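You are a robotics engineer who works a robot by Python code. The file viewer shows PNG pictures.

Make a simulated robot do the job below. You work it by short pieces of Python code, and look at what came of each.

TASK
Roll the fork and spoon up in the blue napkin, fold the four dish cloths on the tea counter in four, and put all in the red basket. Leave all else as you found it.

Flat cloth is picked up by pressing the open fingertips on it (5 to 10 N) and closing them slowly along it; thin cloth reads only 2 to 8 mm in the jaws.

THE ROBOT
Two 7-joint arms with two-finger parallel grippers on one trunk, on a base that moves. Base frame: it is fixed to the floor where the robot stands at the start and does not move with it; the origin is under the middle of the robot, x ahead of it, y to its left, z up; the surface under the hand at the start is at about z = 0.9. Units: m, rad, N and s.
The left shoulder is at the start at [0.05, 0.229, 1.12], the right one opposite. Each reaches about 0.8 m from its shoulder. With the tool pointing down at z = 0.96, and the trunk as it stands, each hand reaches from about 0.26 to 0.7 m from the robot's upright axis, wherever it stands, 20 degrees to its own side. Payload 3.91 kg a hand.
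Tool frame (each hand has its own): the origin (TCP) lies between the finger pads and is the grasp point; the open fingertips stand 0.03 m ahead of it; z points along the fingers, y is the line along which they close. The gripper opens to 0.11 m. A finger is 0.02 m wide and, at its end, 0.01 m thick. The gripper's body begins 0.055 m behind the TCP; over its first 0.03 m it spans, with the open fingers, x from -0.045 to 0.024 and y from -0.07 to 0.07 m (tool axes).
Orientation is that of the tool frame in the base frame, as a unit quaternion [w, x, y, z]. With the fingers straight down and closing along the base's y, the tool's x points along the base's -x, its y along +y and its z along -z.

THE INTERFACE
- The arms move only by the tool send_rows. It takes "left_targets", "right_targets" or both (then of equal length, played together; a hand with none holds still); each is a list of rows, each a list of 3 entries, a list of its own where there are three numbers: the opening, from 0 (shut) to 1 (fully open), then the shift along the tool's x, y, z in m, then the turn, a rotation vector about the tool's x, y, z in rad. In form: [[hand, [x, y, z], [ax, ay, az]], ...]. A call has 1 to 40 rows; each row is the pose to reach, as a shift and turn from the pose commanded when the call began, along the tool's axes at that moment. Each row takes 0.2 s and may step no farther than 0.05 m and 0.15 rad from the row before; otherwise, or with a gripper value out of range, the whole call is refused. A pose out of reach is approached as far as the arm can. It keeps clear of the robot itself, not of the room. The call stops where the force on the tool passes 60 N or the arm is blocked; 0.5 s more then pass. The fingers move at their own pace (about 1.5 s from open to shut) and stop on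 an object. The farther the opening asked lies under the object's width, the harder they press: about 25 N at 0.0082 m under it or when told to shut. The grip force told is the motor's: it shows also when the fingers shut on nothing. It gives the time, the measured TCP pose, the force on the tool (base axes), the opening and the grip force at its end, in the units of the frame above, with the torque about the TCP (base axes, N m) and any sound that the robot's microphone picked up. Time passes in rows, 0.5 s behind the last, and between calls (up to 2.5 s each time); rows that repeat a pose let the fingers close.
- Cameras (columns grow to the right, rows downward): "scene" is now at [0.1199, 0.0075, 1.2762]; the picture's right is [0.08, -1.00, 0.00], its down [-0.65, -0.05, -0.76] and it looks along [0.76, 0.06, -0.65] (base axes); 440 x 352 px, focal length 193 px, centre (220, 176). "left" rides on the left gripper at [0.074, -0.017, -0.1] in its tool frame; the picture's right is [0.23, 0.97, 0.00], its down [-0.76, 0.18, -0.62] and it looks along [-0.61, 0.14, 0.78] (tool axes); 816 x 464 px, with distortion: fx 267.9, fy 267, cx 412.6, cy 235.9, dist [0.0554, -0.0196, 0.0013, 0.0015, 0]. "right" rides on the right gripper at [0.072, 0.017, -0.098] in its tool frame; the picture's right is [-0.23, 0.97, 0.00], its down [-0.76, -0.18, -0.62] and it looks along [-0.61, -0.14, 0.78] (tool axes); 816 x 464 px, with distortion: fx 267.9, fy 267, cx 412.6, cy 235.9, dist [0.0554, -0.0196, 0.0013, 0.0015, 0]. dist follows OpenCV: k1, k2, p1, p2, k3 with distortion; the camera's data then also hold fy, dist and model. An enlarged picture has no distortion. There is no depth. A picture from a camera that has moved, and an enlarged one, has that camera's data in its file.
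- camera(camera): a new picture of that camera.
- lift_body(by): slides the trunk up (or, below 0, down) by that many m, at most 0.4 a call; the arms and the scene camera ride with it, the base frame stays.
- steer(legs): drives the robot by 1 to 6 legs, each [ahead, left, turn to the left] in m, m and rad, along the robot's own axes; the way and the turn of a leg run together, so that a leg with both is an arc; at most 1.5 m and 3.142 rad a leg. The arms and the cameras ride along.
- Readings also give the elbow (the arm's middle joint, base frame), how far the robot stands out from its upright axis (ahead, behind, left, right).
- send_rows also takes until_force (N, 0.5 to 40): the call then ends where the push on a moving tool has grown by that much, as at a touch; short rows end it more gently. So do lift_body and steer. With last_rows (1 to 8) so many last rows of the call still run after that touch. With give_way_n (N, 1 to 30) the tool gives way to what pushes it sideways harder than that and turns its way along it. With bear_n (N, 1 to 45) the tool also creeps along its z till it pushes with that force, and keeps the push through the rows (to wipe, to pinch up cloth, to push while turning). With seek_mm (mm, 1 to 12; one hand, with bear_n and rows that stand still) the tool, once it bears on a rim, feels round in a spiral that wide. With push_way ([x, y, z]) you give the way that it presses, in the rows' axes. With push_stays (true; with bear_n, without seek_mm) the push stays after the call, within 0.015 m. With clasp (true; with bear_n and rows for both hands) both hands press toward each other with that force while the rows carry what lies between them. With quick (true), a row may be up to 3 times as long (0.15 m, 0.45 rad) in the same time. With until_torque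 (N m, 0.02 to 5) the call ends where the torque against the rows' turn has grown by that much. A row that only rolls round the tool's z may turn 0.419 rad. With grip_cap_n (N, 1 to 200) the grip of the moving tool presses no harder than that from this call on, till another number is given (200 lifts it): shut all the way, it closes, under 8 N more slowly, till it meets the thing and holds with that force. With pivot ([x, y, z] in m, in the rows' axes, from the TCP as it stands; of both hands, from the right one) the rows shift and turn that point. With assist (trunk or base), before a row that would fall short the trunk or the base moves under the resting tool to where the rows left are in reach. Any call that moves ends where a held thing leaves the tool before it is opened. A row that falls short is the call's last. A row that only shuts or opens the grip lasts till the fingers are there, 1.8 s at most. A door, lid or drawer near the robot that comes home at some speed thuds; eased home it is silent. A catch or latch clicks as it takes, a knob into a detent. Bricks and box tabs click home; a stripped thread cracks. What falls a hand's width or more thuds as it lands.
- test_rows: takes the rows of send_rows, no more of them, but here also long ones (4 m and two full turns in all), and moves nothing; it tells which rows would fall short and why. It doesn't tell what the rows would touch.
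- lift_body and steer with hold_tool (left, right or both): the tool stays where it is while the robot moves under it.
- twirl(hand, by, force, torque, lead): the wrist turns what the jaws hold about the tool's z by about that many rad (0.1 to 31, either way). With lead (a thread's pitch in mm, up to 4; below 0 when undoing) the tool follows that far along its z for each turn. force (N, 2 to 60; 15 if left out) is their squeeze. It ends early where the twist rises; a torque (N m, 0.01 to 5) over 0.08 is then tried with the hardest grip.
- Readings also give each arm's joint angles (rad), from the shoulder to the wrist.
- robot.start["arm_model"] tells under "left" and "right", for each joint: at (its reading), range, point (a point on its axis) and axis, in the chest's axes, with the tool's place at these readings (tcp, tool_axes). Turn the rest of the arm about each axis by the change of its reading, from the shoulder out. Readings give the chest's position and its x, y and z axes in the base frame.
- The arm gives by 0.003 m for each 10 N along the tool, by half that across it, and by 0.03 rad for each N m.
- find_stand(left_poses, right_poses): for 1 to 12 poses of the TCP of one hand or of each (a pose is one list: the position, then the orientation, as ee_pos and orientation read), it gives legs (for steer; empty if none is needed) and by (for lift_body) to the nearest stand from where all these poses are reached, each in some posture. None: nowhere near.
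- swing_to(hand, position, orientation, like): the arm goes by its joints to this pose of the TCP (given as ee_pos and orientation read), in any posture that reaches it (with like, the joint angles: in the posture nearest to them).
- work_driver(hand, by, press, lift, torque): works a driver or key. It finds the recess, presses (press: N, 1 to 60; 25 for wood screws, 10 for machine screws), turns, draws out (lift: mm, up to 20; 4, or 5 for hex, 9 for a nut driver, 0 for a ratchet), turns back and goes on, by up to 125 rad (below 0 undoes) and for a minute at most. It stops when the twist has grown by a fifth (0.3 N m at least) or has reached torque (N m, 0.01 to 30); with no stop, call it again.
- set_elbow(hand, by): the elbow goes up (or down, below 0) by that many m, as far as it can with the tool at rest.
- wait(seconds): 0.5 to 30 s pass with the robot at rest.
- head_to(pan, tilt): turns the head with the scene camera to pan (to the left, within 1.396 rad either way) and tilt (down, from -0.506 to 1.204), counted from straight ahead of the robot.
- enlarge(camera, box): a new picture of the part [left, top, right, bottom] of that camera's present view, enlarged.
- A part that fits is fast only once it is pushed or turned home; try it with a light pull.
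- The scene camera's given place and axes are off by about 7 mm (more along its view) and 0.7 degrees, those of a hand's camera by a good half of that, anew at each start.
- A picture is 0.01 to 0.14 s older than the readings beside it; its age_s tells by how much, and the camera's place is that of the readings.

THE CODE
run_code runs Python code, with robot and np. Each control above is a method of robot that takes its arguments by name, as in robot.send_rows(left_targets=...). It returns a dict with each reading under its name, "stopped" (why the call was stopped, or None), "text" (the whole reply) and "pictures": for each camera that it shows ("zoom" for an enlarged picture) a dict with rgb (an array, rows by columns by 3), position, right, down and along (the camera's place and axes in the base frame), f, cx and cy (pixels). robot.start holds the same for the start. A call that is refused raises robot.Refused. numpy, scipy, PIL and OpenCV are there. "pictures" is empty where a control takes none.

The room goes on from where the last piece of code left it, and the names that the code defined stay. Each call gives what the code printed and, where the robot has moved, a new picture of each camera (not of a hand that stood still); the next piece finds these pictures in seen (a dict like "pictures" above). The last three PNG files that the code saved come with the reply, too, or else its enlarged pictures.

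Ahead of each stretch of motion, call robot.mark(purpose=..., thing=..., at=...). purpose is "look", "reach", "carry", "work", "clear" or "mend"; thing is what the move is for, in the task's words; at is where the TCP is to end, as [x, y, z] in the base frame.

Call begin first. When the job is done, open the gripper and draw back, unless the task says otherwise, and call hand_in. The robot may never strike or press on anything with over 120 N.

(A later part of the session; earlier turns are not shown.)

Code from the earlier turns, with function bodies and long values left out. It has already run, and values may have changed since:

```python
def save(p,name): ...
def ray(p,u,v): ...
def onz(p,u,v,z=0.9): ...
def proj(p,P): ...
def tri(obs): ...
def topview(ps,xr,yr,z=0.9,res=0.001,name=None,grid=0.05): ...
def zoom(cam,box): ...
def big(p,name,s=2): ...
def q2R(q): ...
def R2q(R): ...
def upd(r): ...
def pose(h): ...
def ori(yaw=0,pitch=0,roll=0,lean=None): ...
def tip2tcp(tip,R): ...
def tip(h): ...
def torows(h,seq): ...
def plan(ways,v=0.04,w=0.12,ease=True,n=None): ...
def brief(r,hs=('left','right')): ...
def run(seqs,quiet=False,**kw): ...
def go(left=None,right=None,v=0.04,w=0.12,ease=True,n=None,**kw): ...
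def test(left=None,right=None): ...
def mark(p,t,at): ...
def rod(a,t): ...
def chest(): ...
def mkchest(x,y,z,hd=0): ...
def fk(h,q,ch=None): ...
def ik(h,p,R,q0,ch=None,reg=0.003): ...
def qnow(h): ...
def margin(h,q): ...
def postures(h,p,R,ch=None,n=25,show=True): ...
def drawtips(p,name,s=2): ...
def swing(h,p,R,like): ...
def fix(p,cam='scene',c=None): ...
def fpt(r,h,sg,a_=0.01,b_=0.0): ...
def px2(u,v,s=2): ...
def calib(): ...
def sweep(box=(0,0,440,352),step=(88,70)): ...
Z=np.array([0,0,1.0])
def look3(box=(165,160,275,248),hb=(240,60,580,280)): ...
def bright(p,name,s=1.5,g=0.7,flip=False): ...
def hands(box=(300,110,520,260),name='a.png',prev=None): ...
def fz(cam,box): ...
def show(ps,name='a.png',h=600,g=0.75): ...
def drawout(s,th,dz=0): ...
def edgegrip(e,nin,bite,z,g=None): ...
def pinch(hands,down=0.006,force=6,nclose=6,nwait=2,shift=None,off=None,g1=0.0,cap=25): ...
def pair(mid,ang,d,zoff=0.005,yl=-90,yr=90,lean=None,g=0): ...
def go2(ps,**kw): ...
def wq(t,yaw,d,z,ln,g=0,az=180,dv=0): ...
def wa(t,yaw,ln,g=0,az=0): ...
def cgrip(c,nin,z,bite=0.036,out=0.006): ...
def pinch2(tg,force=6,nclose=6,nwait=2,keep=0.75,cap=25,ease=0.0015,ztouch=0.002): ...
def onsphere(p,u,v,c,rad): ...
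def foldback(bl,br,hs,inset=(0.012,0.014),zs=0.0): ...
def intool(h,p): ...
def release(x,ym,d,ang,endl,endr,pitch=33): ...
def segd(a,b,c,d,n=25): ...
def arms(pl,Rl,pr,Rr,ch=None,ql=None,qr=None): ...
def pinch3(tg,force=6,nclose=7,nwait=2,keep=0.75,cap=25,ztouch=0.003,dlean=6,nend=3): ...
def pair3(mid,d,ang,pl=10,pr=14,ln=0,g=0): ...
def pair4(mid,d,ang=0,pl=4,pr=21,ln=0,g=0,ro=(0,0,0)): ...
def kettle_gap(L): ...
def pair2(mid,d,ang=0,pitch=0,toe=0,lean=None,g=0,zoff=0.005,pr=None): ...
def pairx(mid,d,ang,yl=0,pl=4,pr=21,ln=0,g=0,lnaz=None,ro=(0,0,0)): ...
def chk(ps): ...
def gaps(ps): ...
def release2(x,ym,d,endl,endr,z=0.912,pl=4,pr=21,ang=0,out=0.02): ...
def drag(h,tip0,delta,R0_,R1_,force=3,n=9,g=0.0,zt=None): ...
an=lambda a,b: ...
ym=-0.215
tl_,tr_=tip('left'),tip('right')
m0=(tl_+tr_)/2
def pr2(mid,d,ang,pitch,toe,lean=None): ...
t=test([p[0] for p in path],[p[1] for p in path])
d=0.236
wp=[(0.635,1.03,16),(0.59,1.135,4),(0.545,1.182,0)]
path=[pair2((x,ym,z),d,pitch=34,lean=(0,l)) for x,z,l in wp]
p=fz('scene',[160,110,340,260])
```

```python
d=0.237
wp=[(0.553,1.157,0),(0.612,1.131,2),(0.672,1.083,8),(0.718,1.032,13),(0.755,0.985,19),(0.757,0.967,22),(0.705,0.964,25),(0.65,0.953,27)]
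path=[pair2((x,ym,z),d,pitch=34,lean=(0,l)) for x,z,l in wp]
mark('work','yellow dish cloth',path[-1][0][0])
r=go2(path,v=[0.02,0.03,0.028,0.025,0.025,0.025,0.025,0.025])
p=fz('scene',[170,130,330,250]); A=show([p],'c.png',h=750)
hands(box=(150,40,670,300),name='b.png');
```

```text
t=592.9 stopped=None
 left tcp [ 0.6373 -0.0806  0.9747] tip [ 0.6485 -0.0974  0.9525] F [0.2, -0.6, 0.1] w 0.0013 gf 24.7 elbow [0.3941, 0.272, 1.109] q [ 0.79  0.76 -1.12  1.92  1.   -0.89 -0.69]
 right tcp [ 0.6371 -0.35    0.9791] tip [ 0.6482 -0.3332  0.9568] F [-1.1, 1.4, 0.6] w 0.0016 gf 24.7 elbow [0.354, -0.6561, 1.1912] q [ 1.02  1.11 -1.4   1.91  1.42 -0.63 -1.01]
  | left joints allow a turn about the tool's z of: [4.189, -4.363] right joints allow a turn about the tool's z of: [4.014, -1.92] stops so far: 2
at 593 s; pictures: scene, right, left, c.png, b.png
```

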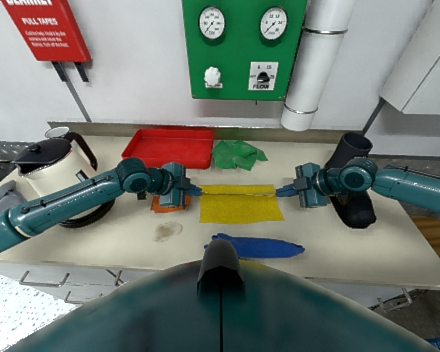

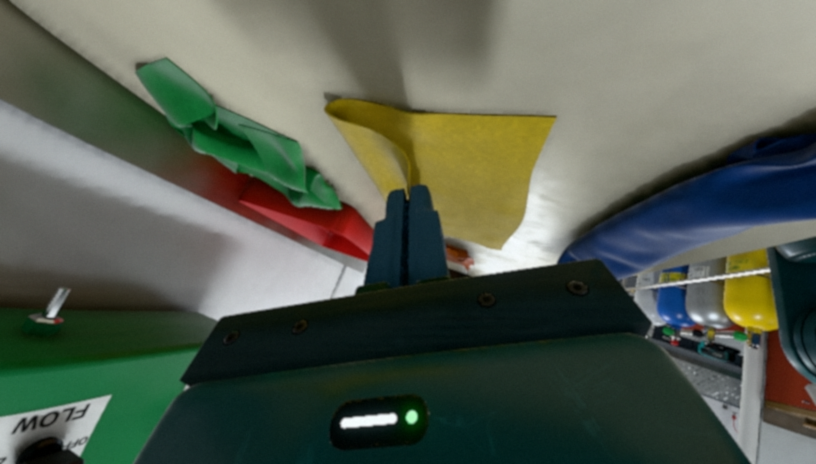

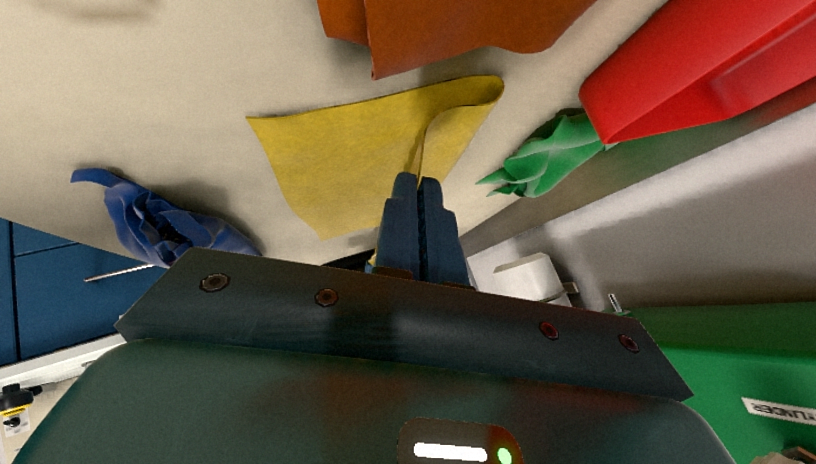

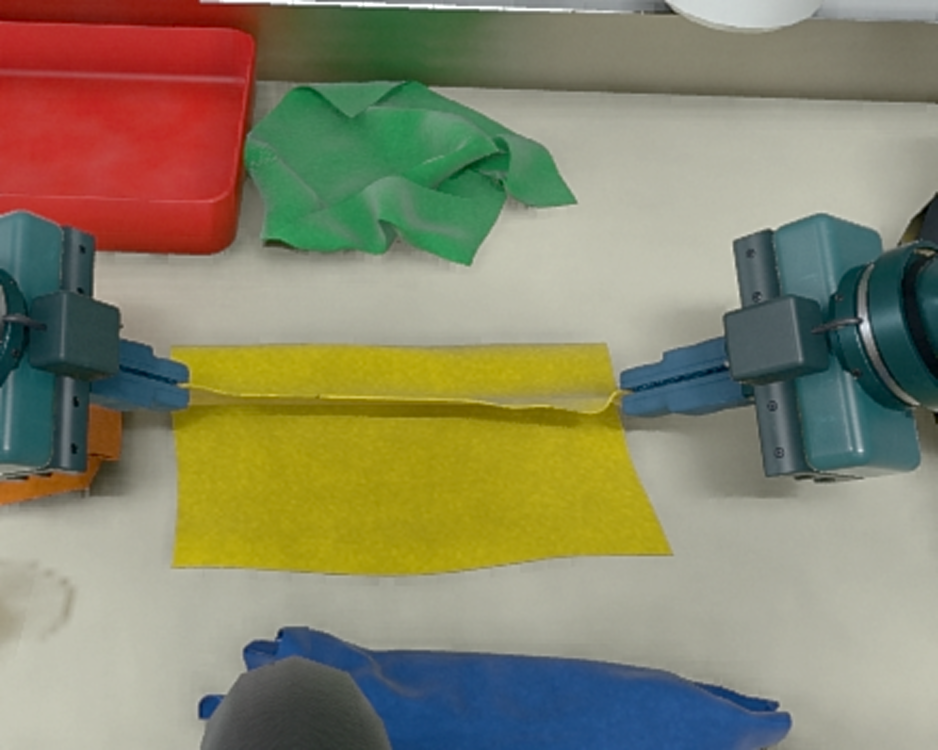

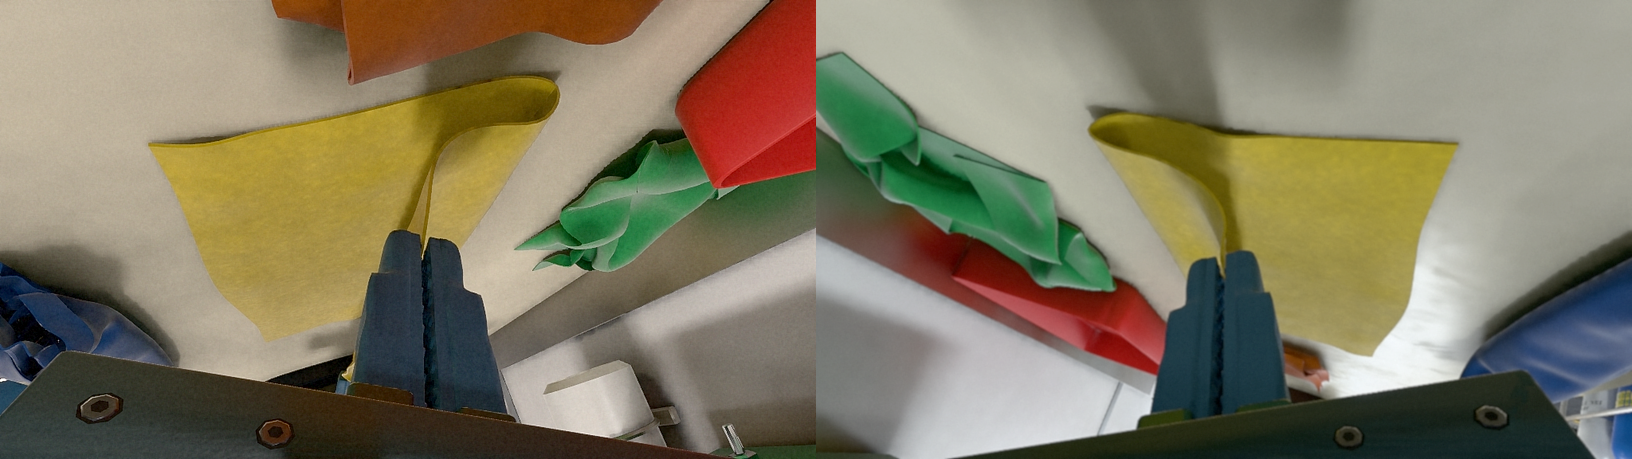

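```python
pl=fix(seen['left'],'left') if False else fix(robot.camera(camera='left')['pictures']['left'],'left'); pr=fix(robot.camera(camera='right')['pictures']['right'],'right')
print('L',onz(pl,246,117,0.895),onz(*A(174,566),0.895),tri([(pl,246,117),A(174,566)]))
print('R',onz(pr,557,117,0.900),onz(*A(673,555),0.895),tri([(pr,557,117),A(673,555)]))
print('mid',onz(*A(400,575),0.895))
```

```text
L [ 0.57627469 -0.0935956   0.895     ] [ 0.57976315 -0.09740711  0.895     ] (array([ 0.5777378 , -0.09632721,  0.8945208 ]), [np.float64(0.002295340612243304), np.float64(0.002295340612243218)])
R [ 0.58926005 -0.34463241  0.9       ] [ 0.58673204 -0.35680555  0.895     ] (array([ 0.58626192, -0.35225615,  0.90367712]), [np.float64(0.0043967779393716535), np.float64(0.0043967779393717585)])
mid [ 0.57483809 -0.21374987  0.895     ]
at 593 s; pictures: none, as the robot has not moved
```

```python
ym=-0.2205; ang=3.0; d=0.236
path=[pair2((0.611,ym+0.002,0.932),d,ang=ang*0.7,pitch=34,lean=(0,29)),pair2((0.5965,ym,0.911),d,ang=ang,pitch=33,lean=(0,31))]
mark('work','yellow dish cloth',path[-1][0][0])
r=go2(path,v=[0.02,0.012])
p=fz('scene',[170,130,330,250]); A=show([p],'c.png',h=750)
hands(box=(260,90,560,270),name='b.png');
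```

```text
t=594.6 stopped=None
 left tcp [ 0.5774 -0.0868  0.9319] tip [ 0.5909 -0.1032  0.9107] F [-0.1, -0.5, 0.0] w 0.0013 gf 24.3 elbow [0.3481, 0.2798, 1.0791] q [ 0.56  0.8  -1.13  2.08  0.59 -0.82 -0.47]
 right tcp [ 0.5913 -0.3548  0.938 ] tip [ 0.6035 -0.3385  0.916 ] F [-0.9, 1.4, 0.9] w 0.0016 gf 25.6 elbow [0.326, -0.6659, 1.1852] q [ 0.88  1.18 -1.44  2.02  1.14 -0.49 -0.92]
  | left joints allow a turn about the tool's z of: [4.189, -3.665] right joints allow a turn about the tool's z of: [4.712, -3.491] stops so far: 2
at 595 s; pictures: scene, right, left, c.png, b.png
```

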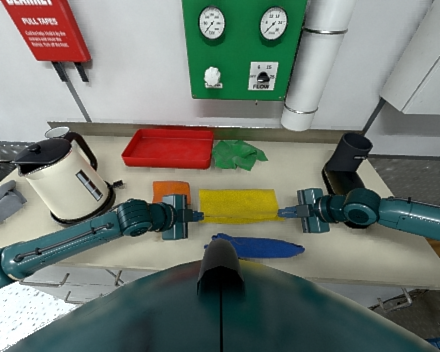

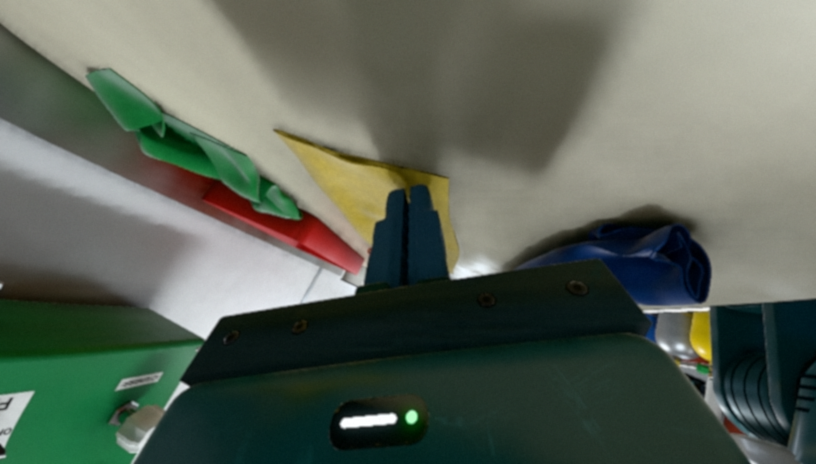

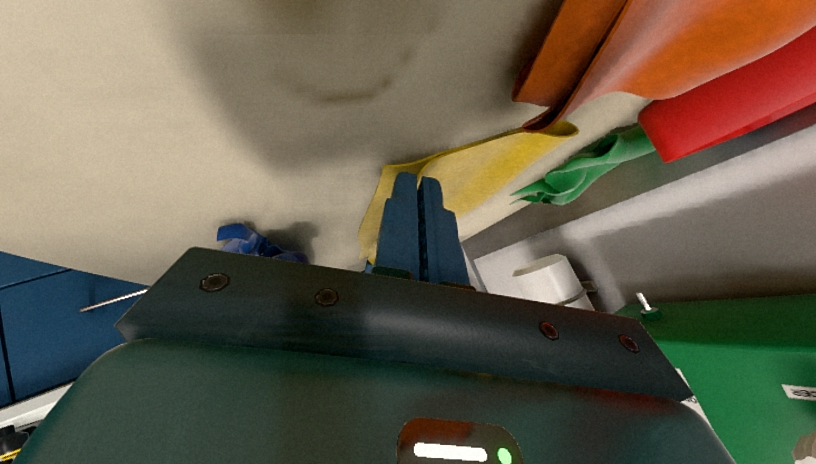

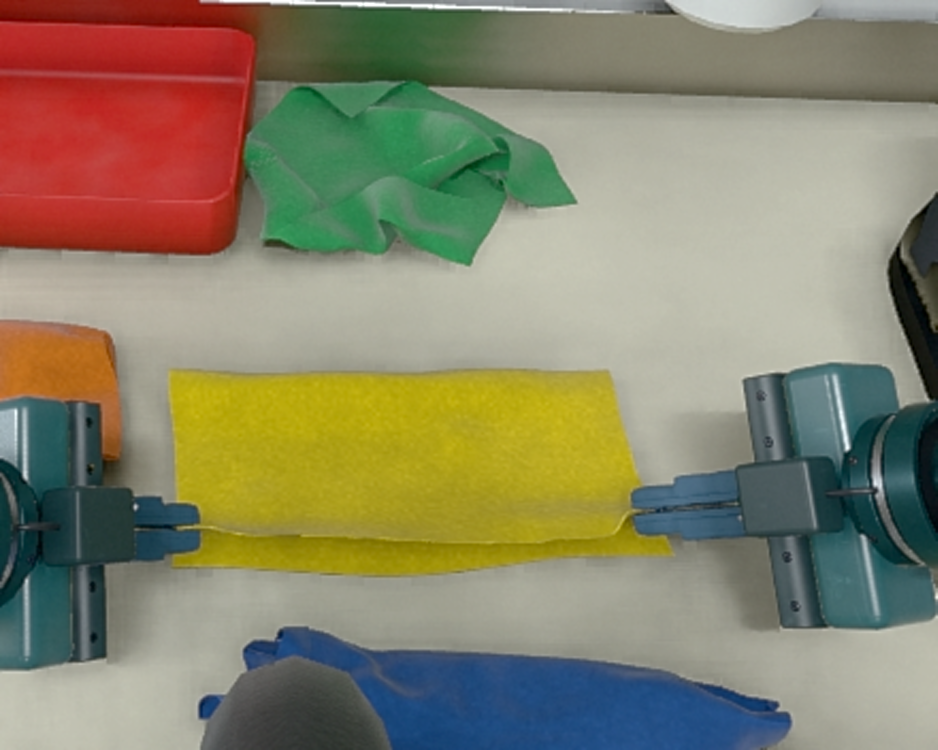

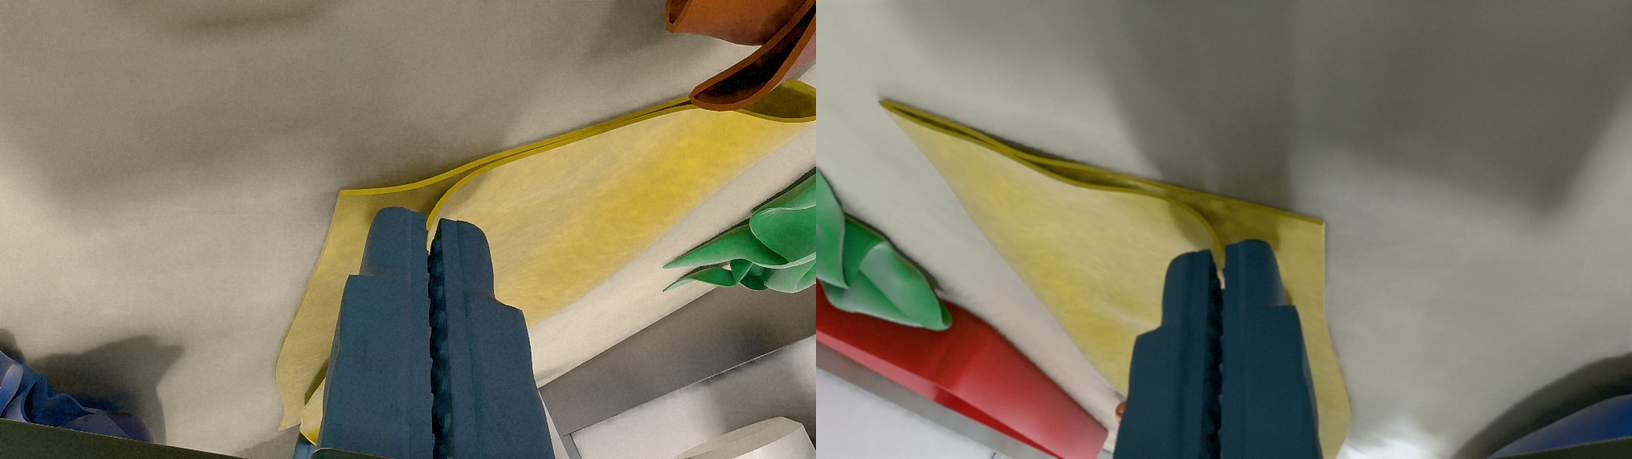

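```python
Rl=ori(-55,14,lean=(0,14)); Rr=ori(112,15,lean=(0,12))
endl=[(tip2tcp((0.565,-0.085,0.97),Rl),Rl,0.36)]; endr=[(tip2tcp((0.64,-0.30,0.99),Rr),Rr,0.33)]
mark('clear','yellow dish cloth',endl[0][0])
r=release(0.5935,ym,d,ang,endl,endr)
p=fz('scene',[170,130,330,250]); A=show([p],'c.png',h=750)
pl=fz('left',[300,60,640,280]); B=show([pl],'b.png',h=700)
```

```text
t=597.7 stopped=None
 left tcp [ 0.5533 -0.0784  0.9976] tip [ 0.5644 -0.0844  0.9704] F [0.0, -0.1, 0.1] w 0.0394 gf 0.0 elbow [0.3961, 0.2279, 1.067] q [ 0.68  0.58 -1.01  2.24  0.65 -1.65  0.26]
 right tcp [ 0.6364 -0.3068  1.0188] tip [ 0.6396 -0.2999  0.9898] F [-0.3, 0.2, 0.7] w 0.0349 gf 0.1 elbow [0.4409, -0.5952, 1.207] q [ 1.28  0.8  -1.42  1.83  1.4  -1.31 -0.97]
  | left joints allow a turn about the tool's z of: [4.363, -2.793] right joints allow a turn about the tool's z of: [4.014, -1.92] stops so far: 2
at 598 s; pictures: scene, right, left, c.png, b.png
```

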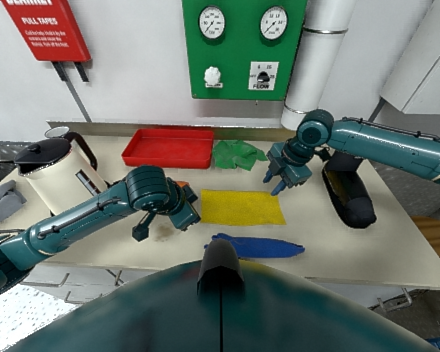

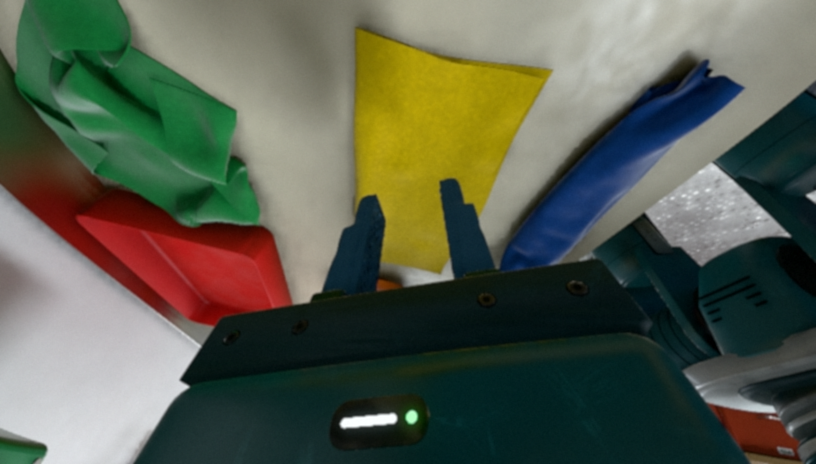

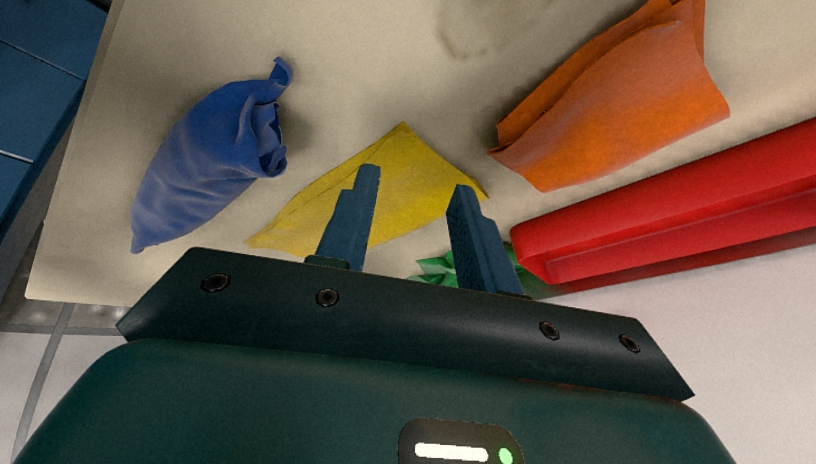

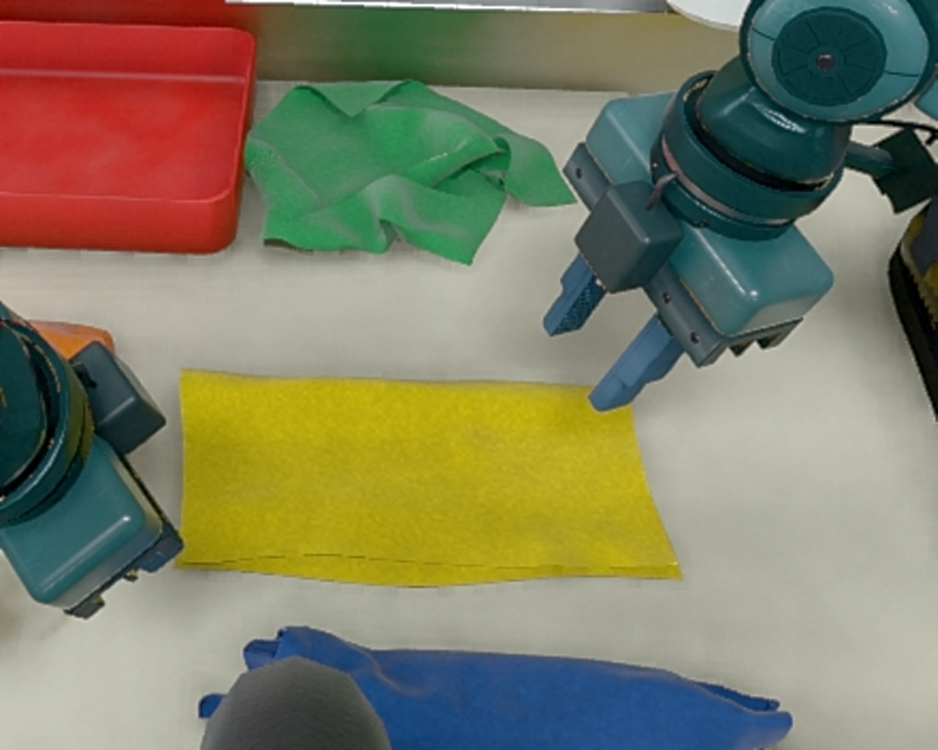

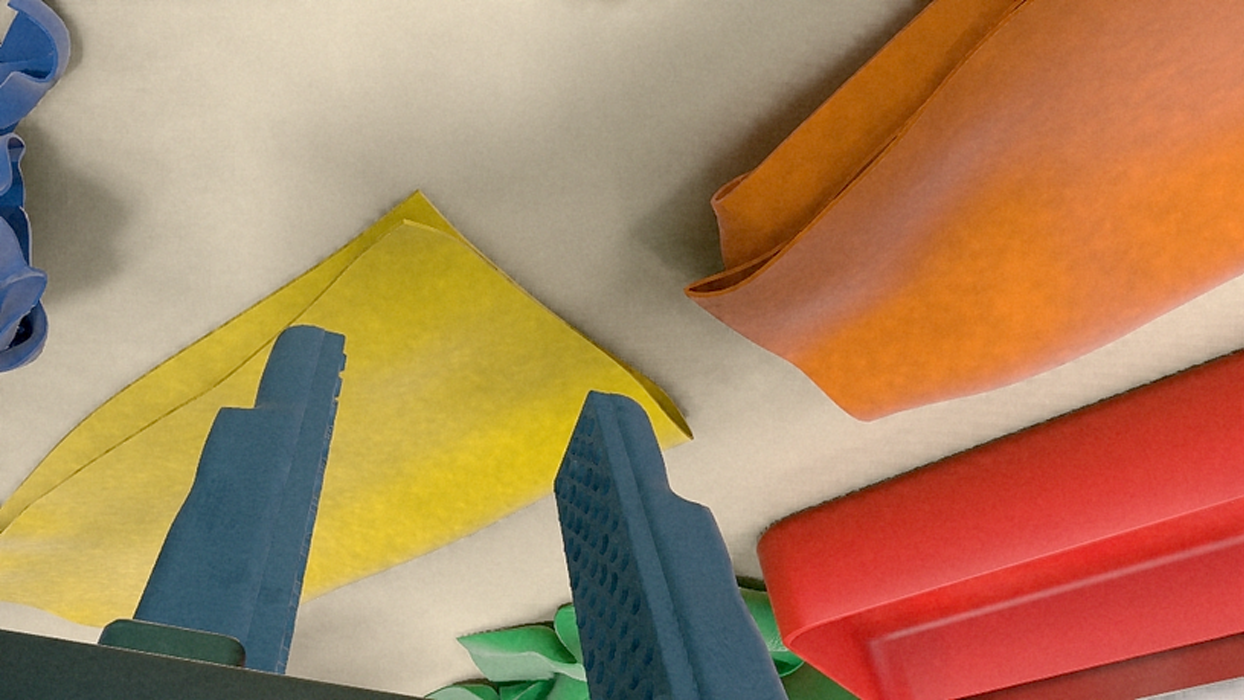

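```python
cb=onz(*B(418,189),0.895); ct=onz(*B(404,221),0.898); cs=tri([B(692,438),A(181,369)])
print(cb,ct,cs,onz(*B(692,438),0.903))
print('right end',onz(*A(682,578),0.896),onz(*A(679,566),0.898))
pr=fix(robot.camera(camera='right')['pictures']['right'],'right'); print(onz(pr,551,70,0.902),onz(pr,357,27,0.905))
tL,gL,nL=cgrip(cb,-45,0.8945,bite=0.036,out=0.006); RL=ori(45,2,lean=(-45,4))
RL2=ori(5,22,lean=(-90,3))
tR,gR,nR=cgrip(cs[0],-118,0.900,bite=0.032,out=0.007); RR=ori(152,2,lean=(-118,4))
endL=ori(-20,18,lean=(90,2)); endR=ori(195,3,lean=(90,2))
RRw=ori(135,8,lean=(0,8))
ps=[((tip2tcp(tL,RL),RL,gL),(tip2tcp((0.70,-0.24,0.98),RRw),RRw,gR)),
    ((tip2tcp(tL+[0.002,-0.004,0.008],RL2),RL2,0),(tip2tcp(tR,RR),RR,gR)),
    ((tip2tcp((0.59,-0.2,0.99),ori(0,20)),ori(0,20),0),(tip2tcp((0.683,-0.2,0.995),ori(178,4)),ori(178,4),0)),
    ((tip2tcp((0.59,-0.335,0.91),endL),endL,0),(tip2tcp((0.683,-0.335,0.915),endR),endR,0))]
print(gaps(ps)); t=test([p[0] for p in ps],[p[1] for p in ps])
```

```text
[ 0.57668047 -0.09565641  0.895     ] [ 0.57874097 -0.10252442  0.898     ] (array([ 0.69840373, -0.09367099,  0.91037958]), [np.float64(0.0003878435977976949), np.float64(0.0003878435977975165)]) [ 0.71048181 -0.0976377   0.903     ]
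right end [ 0.57255596 -0.35761995  0.896     ] [ 0.57828232 -0.35692273  0.898     ]
[ 0.57423707 -0.34961296  0.902     ] [ 0.69315721 -0.3483358   0.905     ]
[(np.float64(0.2), np.float64(0.26), np.float64(0.0)), (np.float64(0.145), np.float64(0.236), np.float64(0.0)), (np.float64(0.148), np.float64(0.222), np.float64(0.0)), (np.float64(0.134), np.float64(0.303), np.float64(0.0))]
every row is in reach
at 598 s; pictures: scene
```

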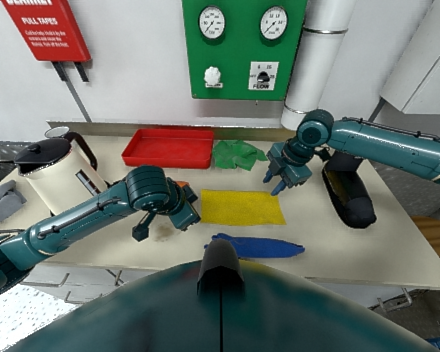

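```python
Rm=ori(5,6,lean=(-20,7)); 
wl=[(tip2tcp(tL+[-0.006,0.008,0.045],Rm),Rm,gL),(tip2tcp(tL+0.013*Z,RL),RL,gL)]
Rm2=ori(125,11,lean=(0,10))
wr=[(tip2tcp((0.675,-0.27,0.985),Rm2),Rm2,gR),(tip2tcp((0.70,-0.24,0.975),RRw),RRw,gR)]
mark('reach','yellow dish cloth',wl[-1][0])
r=go(wl,wr,v=0.02,w=0.14)
pl=fz('left',[300,110,520,260]); B=show([pl],'b.png',h=600)
print(tL)
```

```text
t=601.0 stopped=None
 left tcp [ 0.5854 -0.1054  0.9373] tip [ 0.5877 -0.1062  0.9074] F [-0.2, -0.3, 0.5] w 0.0424 gf 0.1 elbow [0.3729, 0.086, 0.9989] q [ 0.47  0.09 -0.66  1.78  0.36 -2.    1.56]
 right tcp [ 0.6989 -0.2427  1.0054] tip [ 0.7    -0.2396  0.9756] F [0.1, 0.8, 1.1] w 0.0379 gf 0.1 elbow [0.5032, -0.496, 1.2081] q [ 1.35  0.42 -1.48  1.39  1.4  -1.43 -1.41]
  | left joints allow a turn about the tool's z of: [5.236, -1.396] right joints allow a turn about the tool's z of: [4.712, -1.571] stops so far: 2
[ 0.58728707 -0.10626301  0.8945    ]
at 601 s; pictures: scene, right, left, b.png
```

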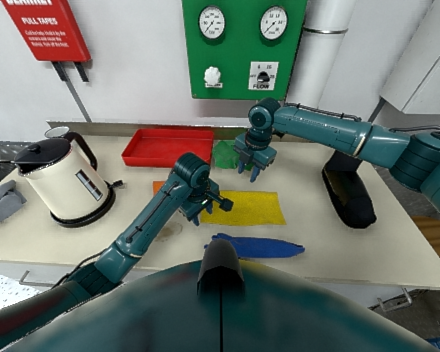

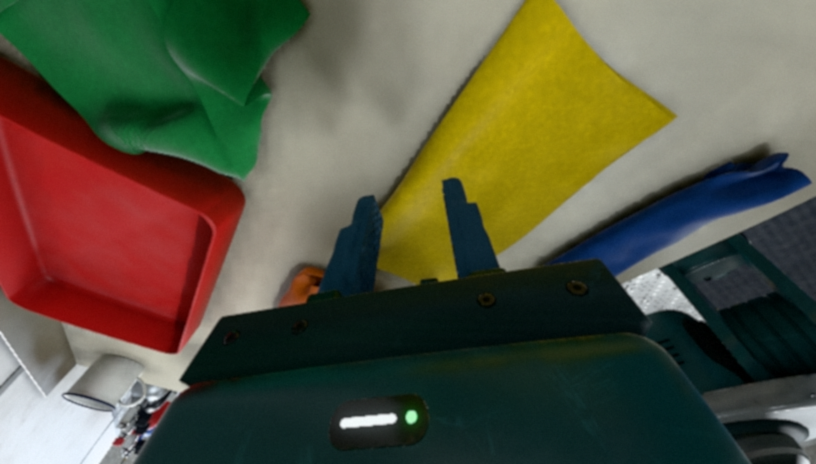

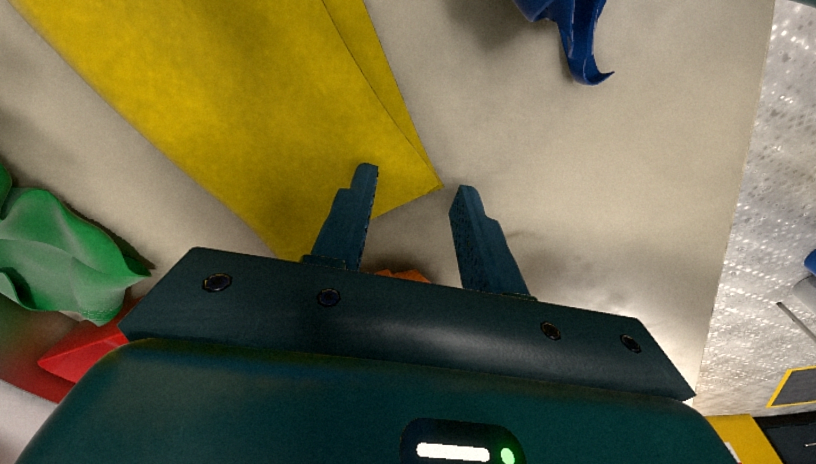

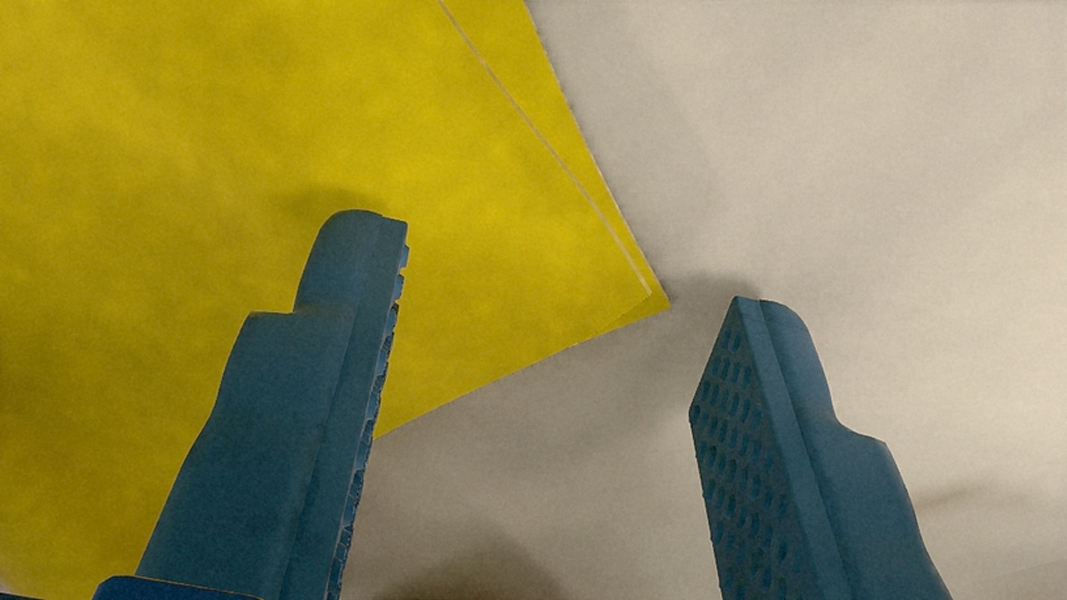

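```python
cb=onz(*B(669,308),0.895); print(cb)
mark('reach','yellow dish cloth',tip2tcp(tL,RL))
r=upd(robot.set_elbow(hand='left',by=0.15)); brief(r,['left'])
pl=fz('left',[300,110,520,260]); B=show([pl],'b.png',h=600)
```

```text
[ 0.57512339 -0.09483422  0.895     ]
t=602.6 stopped=None
 left tcp [ 0.5854 -0.1054  0.9368] tip [ 0.5877 -0.1062  0.9069] F [0.1, -0.2, 0.1] w 0.0424 gf 0.1 elbow [0.479, 0.185, 1.1441] q [ 1.12  0.44 -1.49  1.77  1.08 -1.5   2.11]
  | stops so far: 2
at 603 s; pictures: scene, b.png
```

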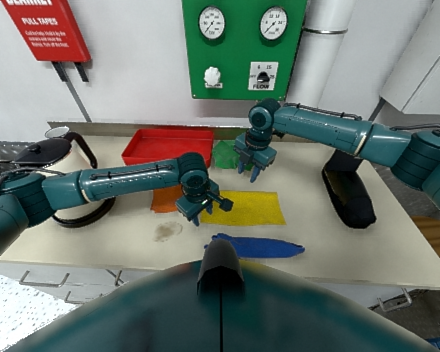

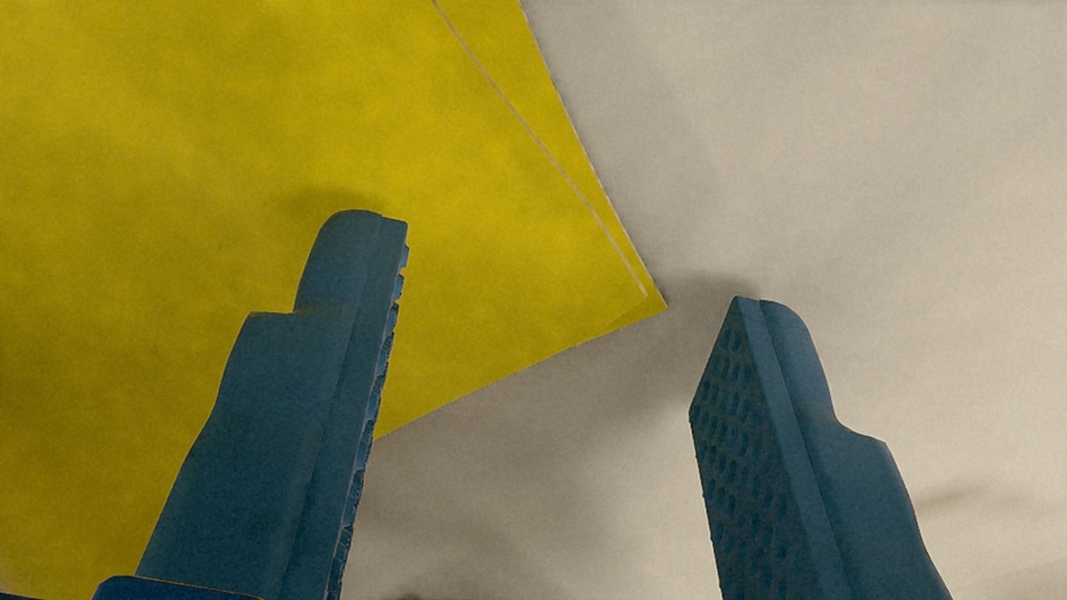

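```python
cb=onz(*B(667,309),0.895)
tL,gL,nL=cgrip(cb,-45,0.8945,bite=0.0355,out=0.0065)
r=pinch3({'left':(tL,RL,nL)},nclose=7,keep=0.6,dlean=1,ztouch=0.002)
pl=fz('left',[300,110,520,260]); B=show([pl],'b.png',h=600)
```

```text
t=605.5 stopped=None
 left tcp [ 0.5923 -0.114   0.9279] tip [ 0.5948 -0.1151  0.898 ] F [-0.7, 0.8, 6.8] w 0.0025 gf 22.9 elbow [0.4802, 0.177, 1.138] q [ 1.1   0.41 -1.48  1.72  1.06 -1.48  2.09]
  | left joints allow a turn about the tool's z of: [5.236, -1.571] stops so far: 2
at 606 s; pictures: scene, left, b.png
```

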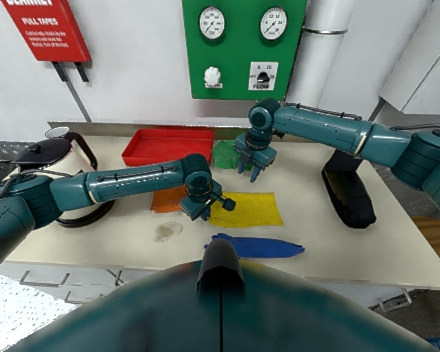

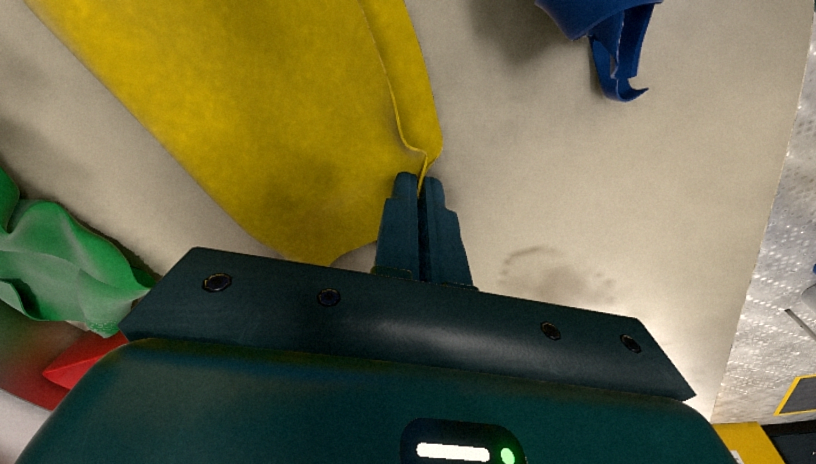

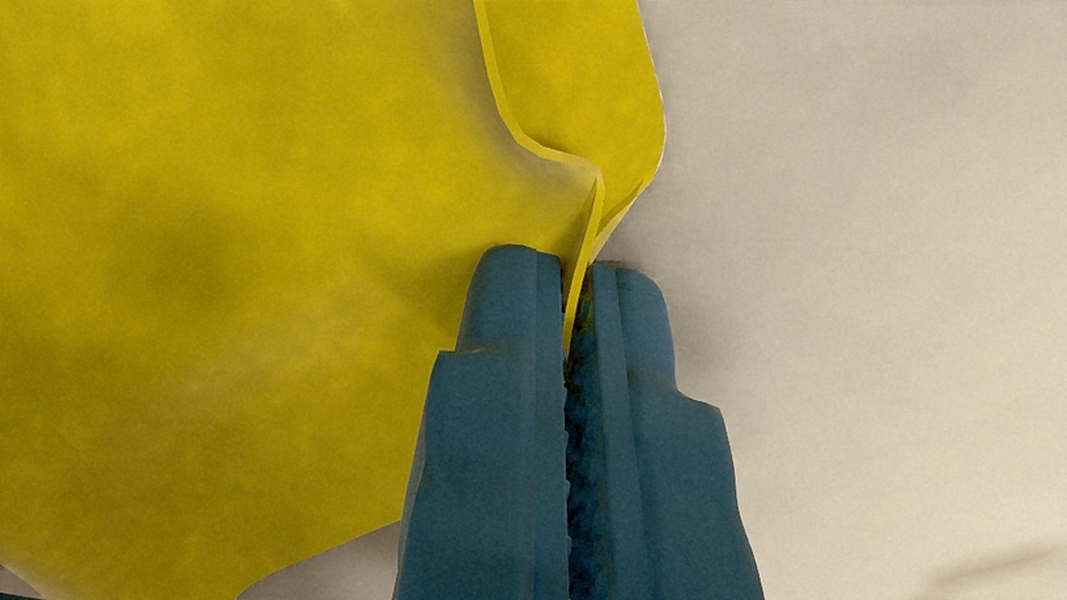

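```python
pr=fz('right',[300,170,520,300]); B=show([pr],'b0.png',h=500)
t0=tip('left'); RL2=ori(8,22,lean=(-90,3))
tR,gR,nR=cgrip(cs[0],-118,0.900,bite=0.032,out=0.007); RR=ori(152,2,lean=(-118,4))
Rm=ori(26,12,lean=(-60,4)); Rm2=ori(146,5,lean=(-60,3))
wl=[(tip2tcp(t0+[-0.002,0,0.009],Rm),Rm,0),(tip2tcp(t0+[-0.004,0.001,0.011],RL2),RL2,0)]
wr=[(tip2tcp((0.70,-0.16,0.96),Rm2),Rm2,gR),(tip2tcp(tR+[0.002,0,0.032],RR),RR,gR)]
print(gaps(list(zip(wl,wr)))); t=test(wl,wr)
if 'every row' in t['text']:
    mark('reach','yellow dish cloth',wr[-1][0])
    r=go(wl,wr,v=0.025)
    pl=fz('left',[150,100,520,300]); pr=fz('right',[280,110,540,290]); B=show([pl,pr],'b.png',h=520)
print(tR)
```

```text
[(np.float64(0.165), np.float64(0.136), np.float64(0.0)), (np.float64(0.15), np.float64(0.135), np.float64(0.0))]
every row is in reach
t=607.5 stopped=None
 left tcp [ 0.5787 -0.1135  0.935 ] tip [ 0.5898 -0.1132  0.9071] F [0.1, -0.5, 1.0] w 0.0025 gf 23.4 elbow [0.489, 0.1809, 1.1609] q [ 1.2   0.42 -1.71  1.94  0.77 -1.45  1.77]
 right tcp [ 0.6969 -0.1042  0.9616] tip [ 0.6952 -0.1054  0.9317] F [0.4, 0.5, 1.2] w 0.0379 gf 0.0 elbow [0.5139, -0.3208, 1.197] q [ 1.33 -0.15 -1.56  0.76  1.4  -1.5  -1.73]
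  | left joints allow a turn about the tool's z of: [5.411, -2.269] right joints allow a turn about the tool's z of: [4.712, -1.222] stops so far: 2
[ 0.69253533 -0.10470784  0.9       ]
at 608 s; pictures: scene, right, left, b0.png, b.png
```

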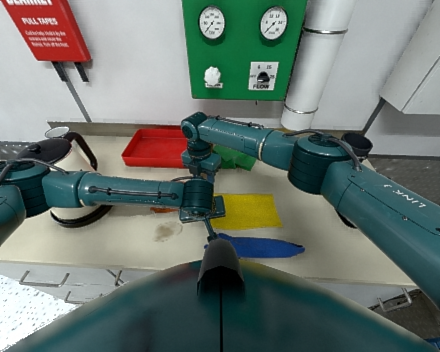

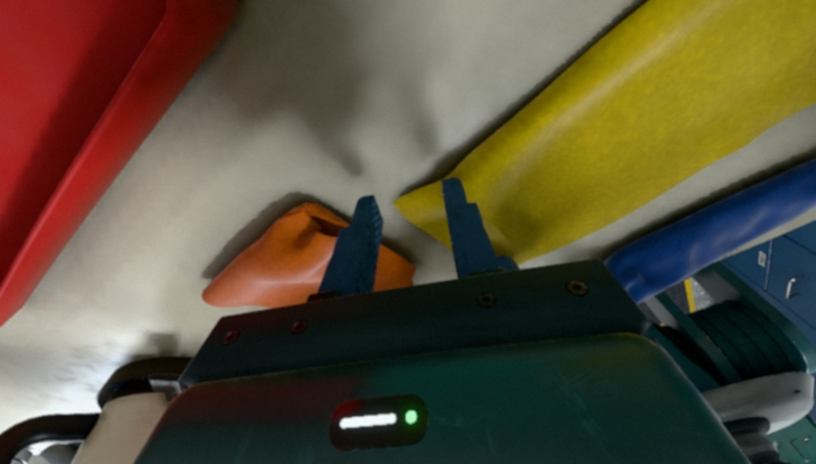

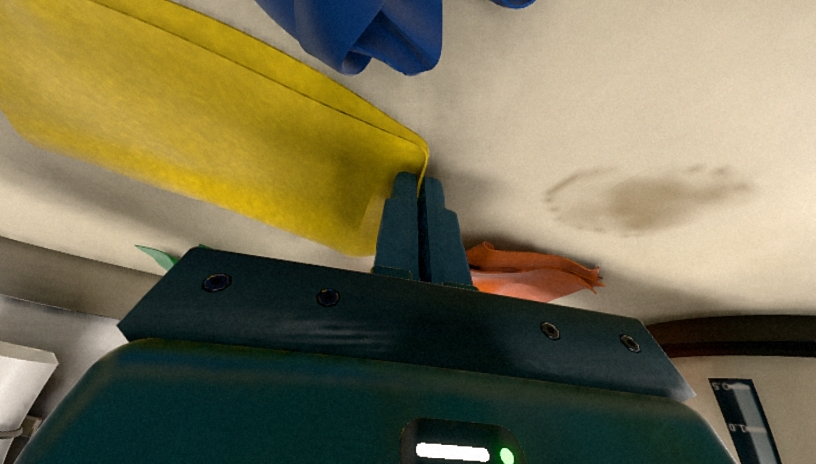

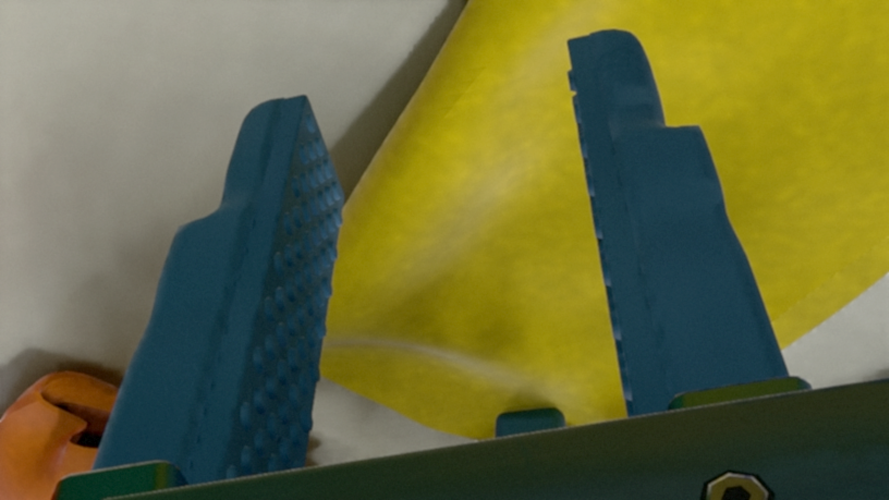

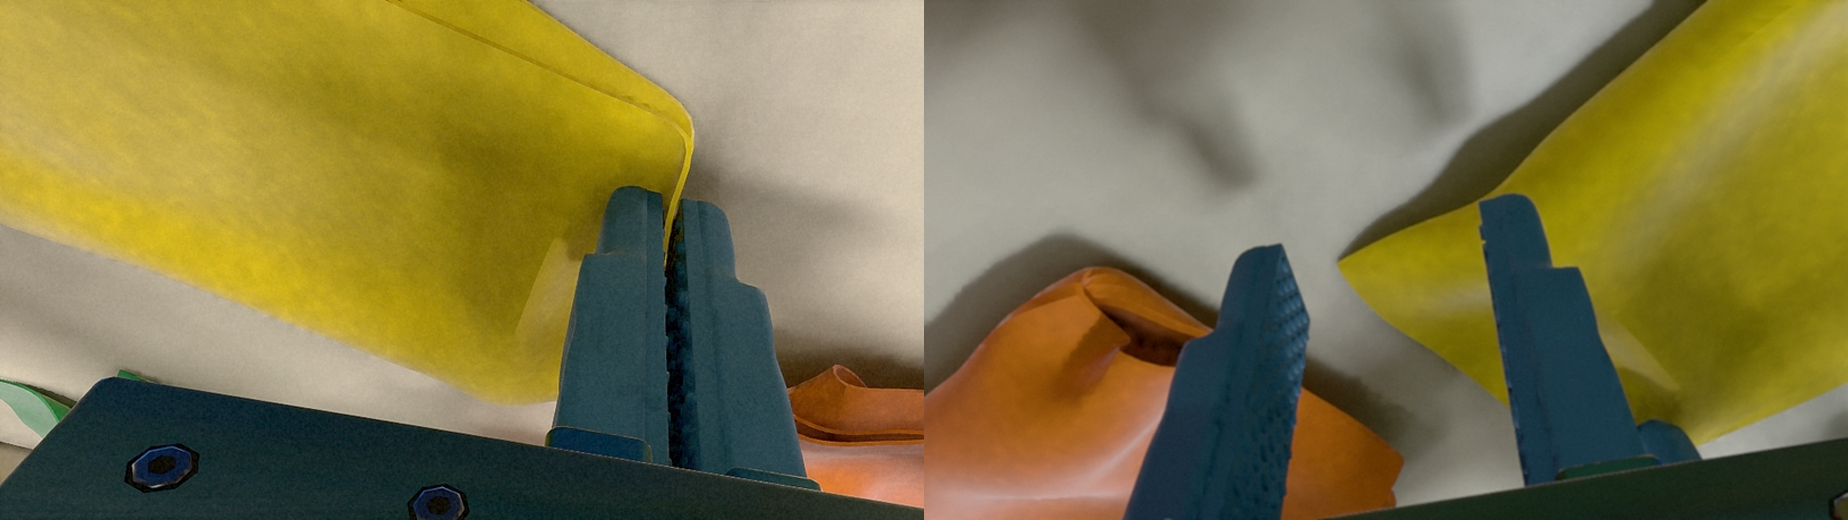

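```python
for z in (0.902,0.906,0.912):
    c=onz(*B(1338,262),z); print(z,c,an(c,onz(*B(1495,192),z)),an(c,onz(*B(1680,20),z)),an(c,onz(*B(1500,398),z)))
print(tip('right'))
```

```text
0.902 [ 0.68935073 -0.08754036  0.902     ] -106.1 -94.1 -177.8
0.906 [ 0.69115298 -0.08916312  0.906     ] -106.1 -94.1 -177.8
0.912 [ 0.69385635 -0.09159725  0.912     ] -106.1 -94.1 -177.8
[ 0.69517139 -0.10543852  0.93167546]
at 608 s; pictures: none, as the robot has not moved
```

```python
c=np.array([0.691,-0.089]); tR,gR,nR=cgrip(c,-124,0.901,bite=0.030,out=0.008); RR=ori(146,1,lean=(-124,4))
t=test(right=[(tip2tcp(tR+0.012*Z,RR),RR,gR),(tip2tcp(tR+nR*0.009,RR),RR,0)])
if 'every row' in t['text']:
    r=go(right=[(tip2tcp(tR+0.012*Z,RR),RR,gR)],v=0.012,quiet=True)
    pr0=fz('right',[300,110,520,260])
    r=pinch3({'right':(tR,RR,nR)},nclose=7,keep=0.4,dlean=0,ztouch=0.002)
    pr=fz('right',[300,110,520,260]); B=show([pr0,pr],'b.png',h=520)
```

```text
every row is in reach
t=611.9 stopped=None
 right tcp [ 0.6815 -0.1021  0.9317] tip [ 0.6798 -0.1035  0.9018] F [0.3, 1.2, 5.7] w 0.0060 gf 3.1 elbow [0.5101, -0.3251, 1.179] q [ 1.27 -0.14 -1.58  0.81  1.35 -1.46 -1.58]
  | right joints allow a turn about the tool's z of: [4.712, -1.396] stops so far: 2
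at 612 s; pictures: scene, right, b.png
```

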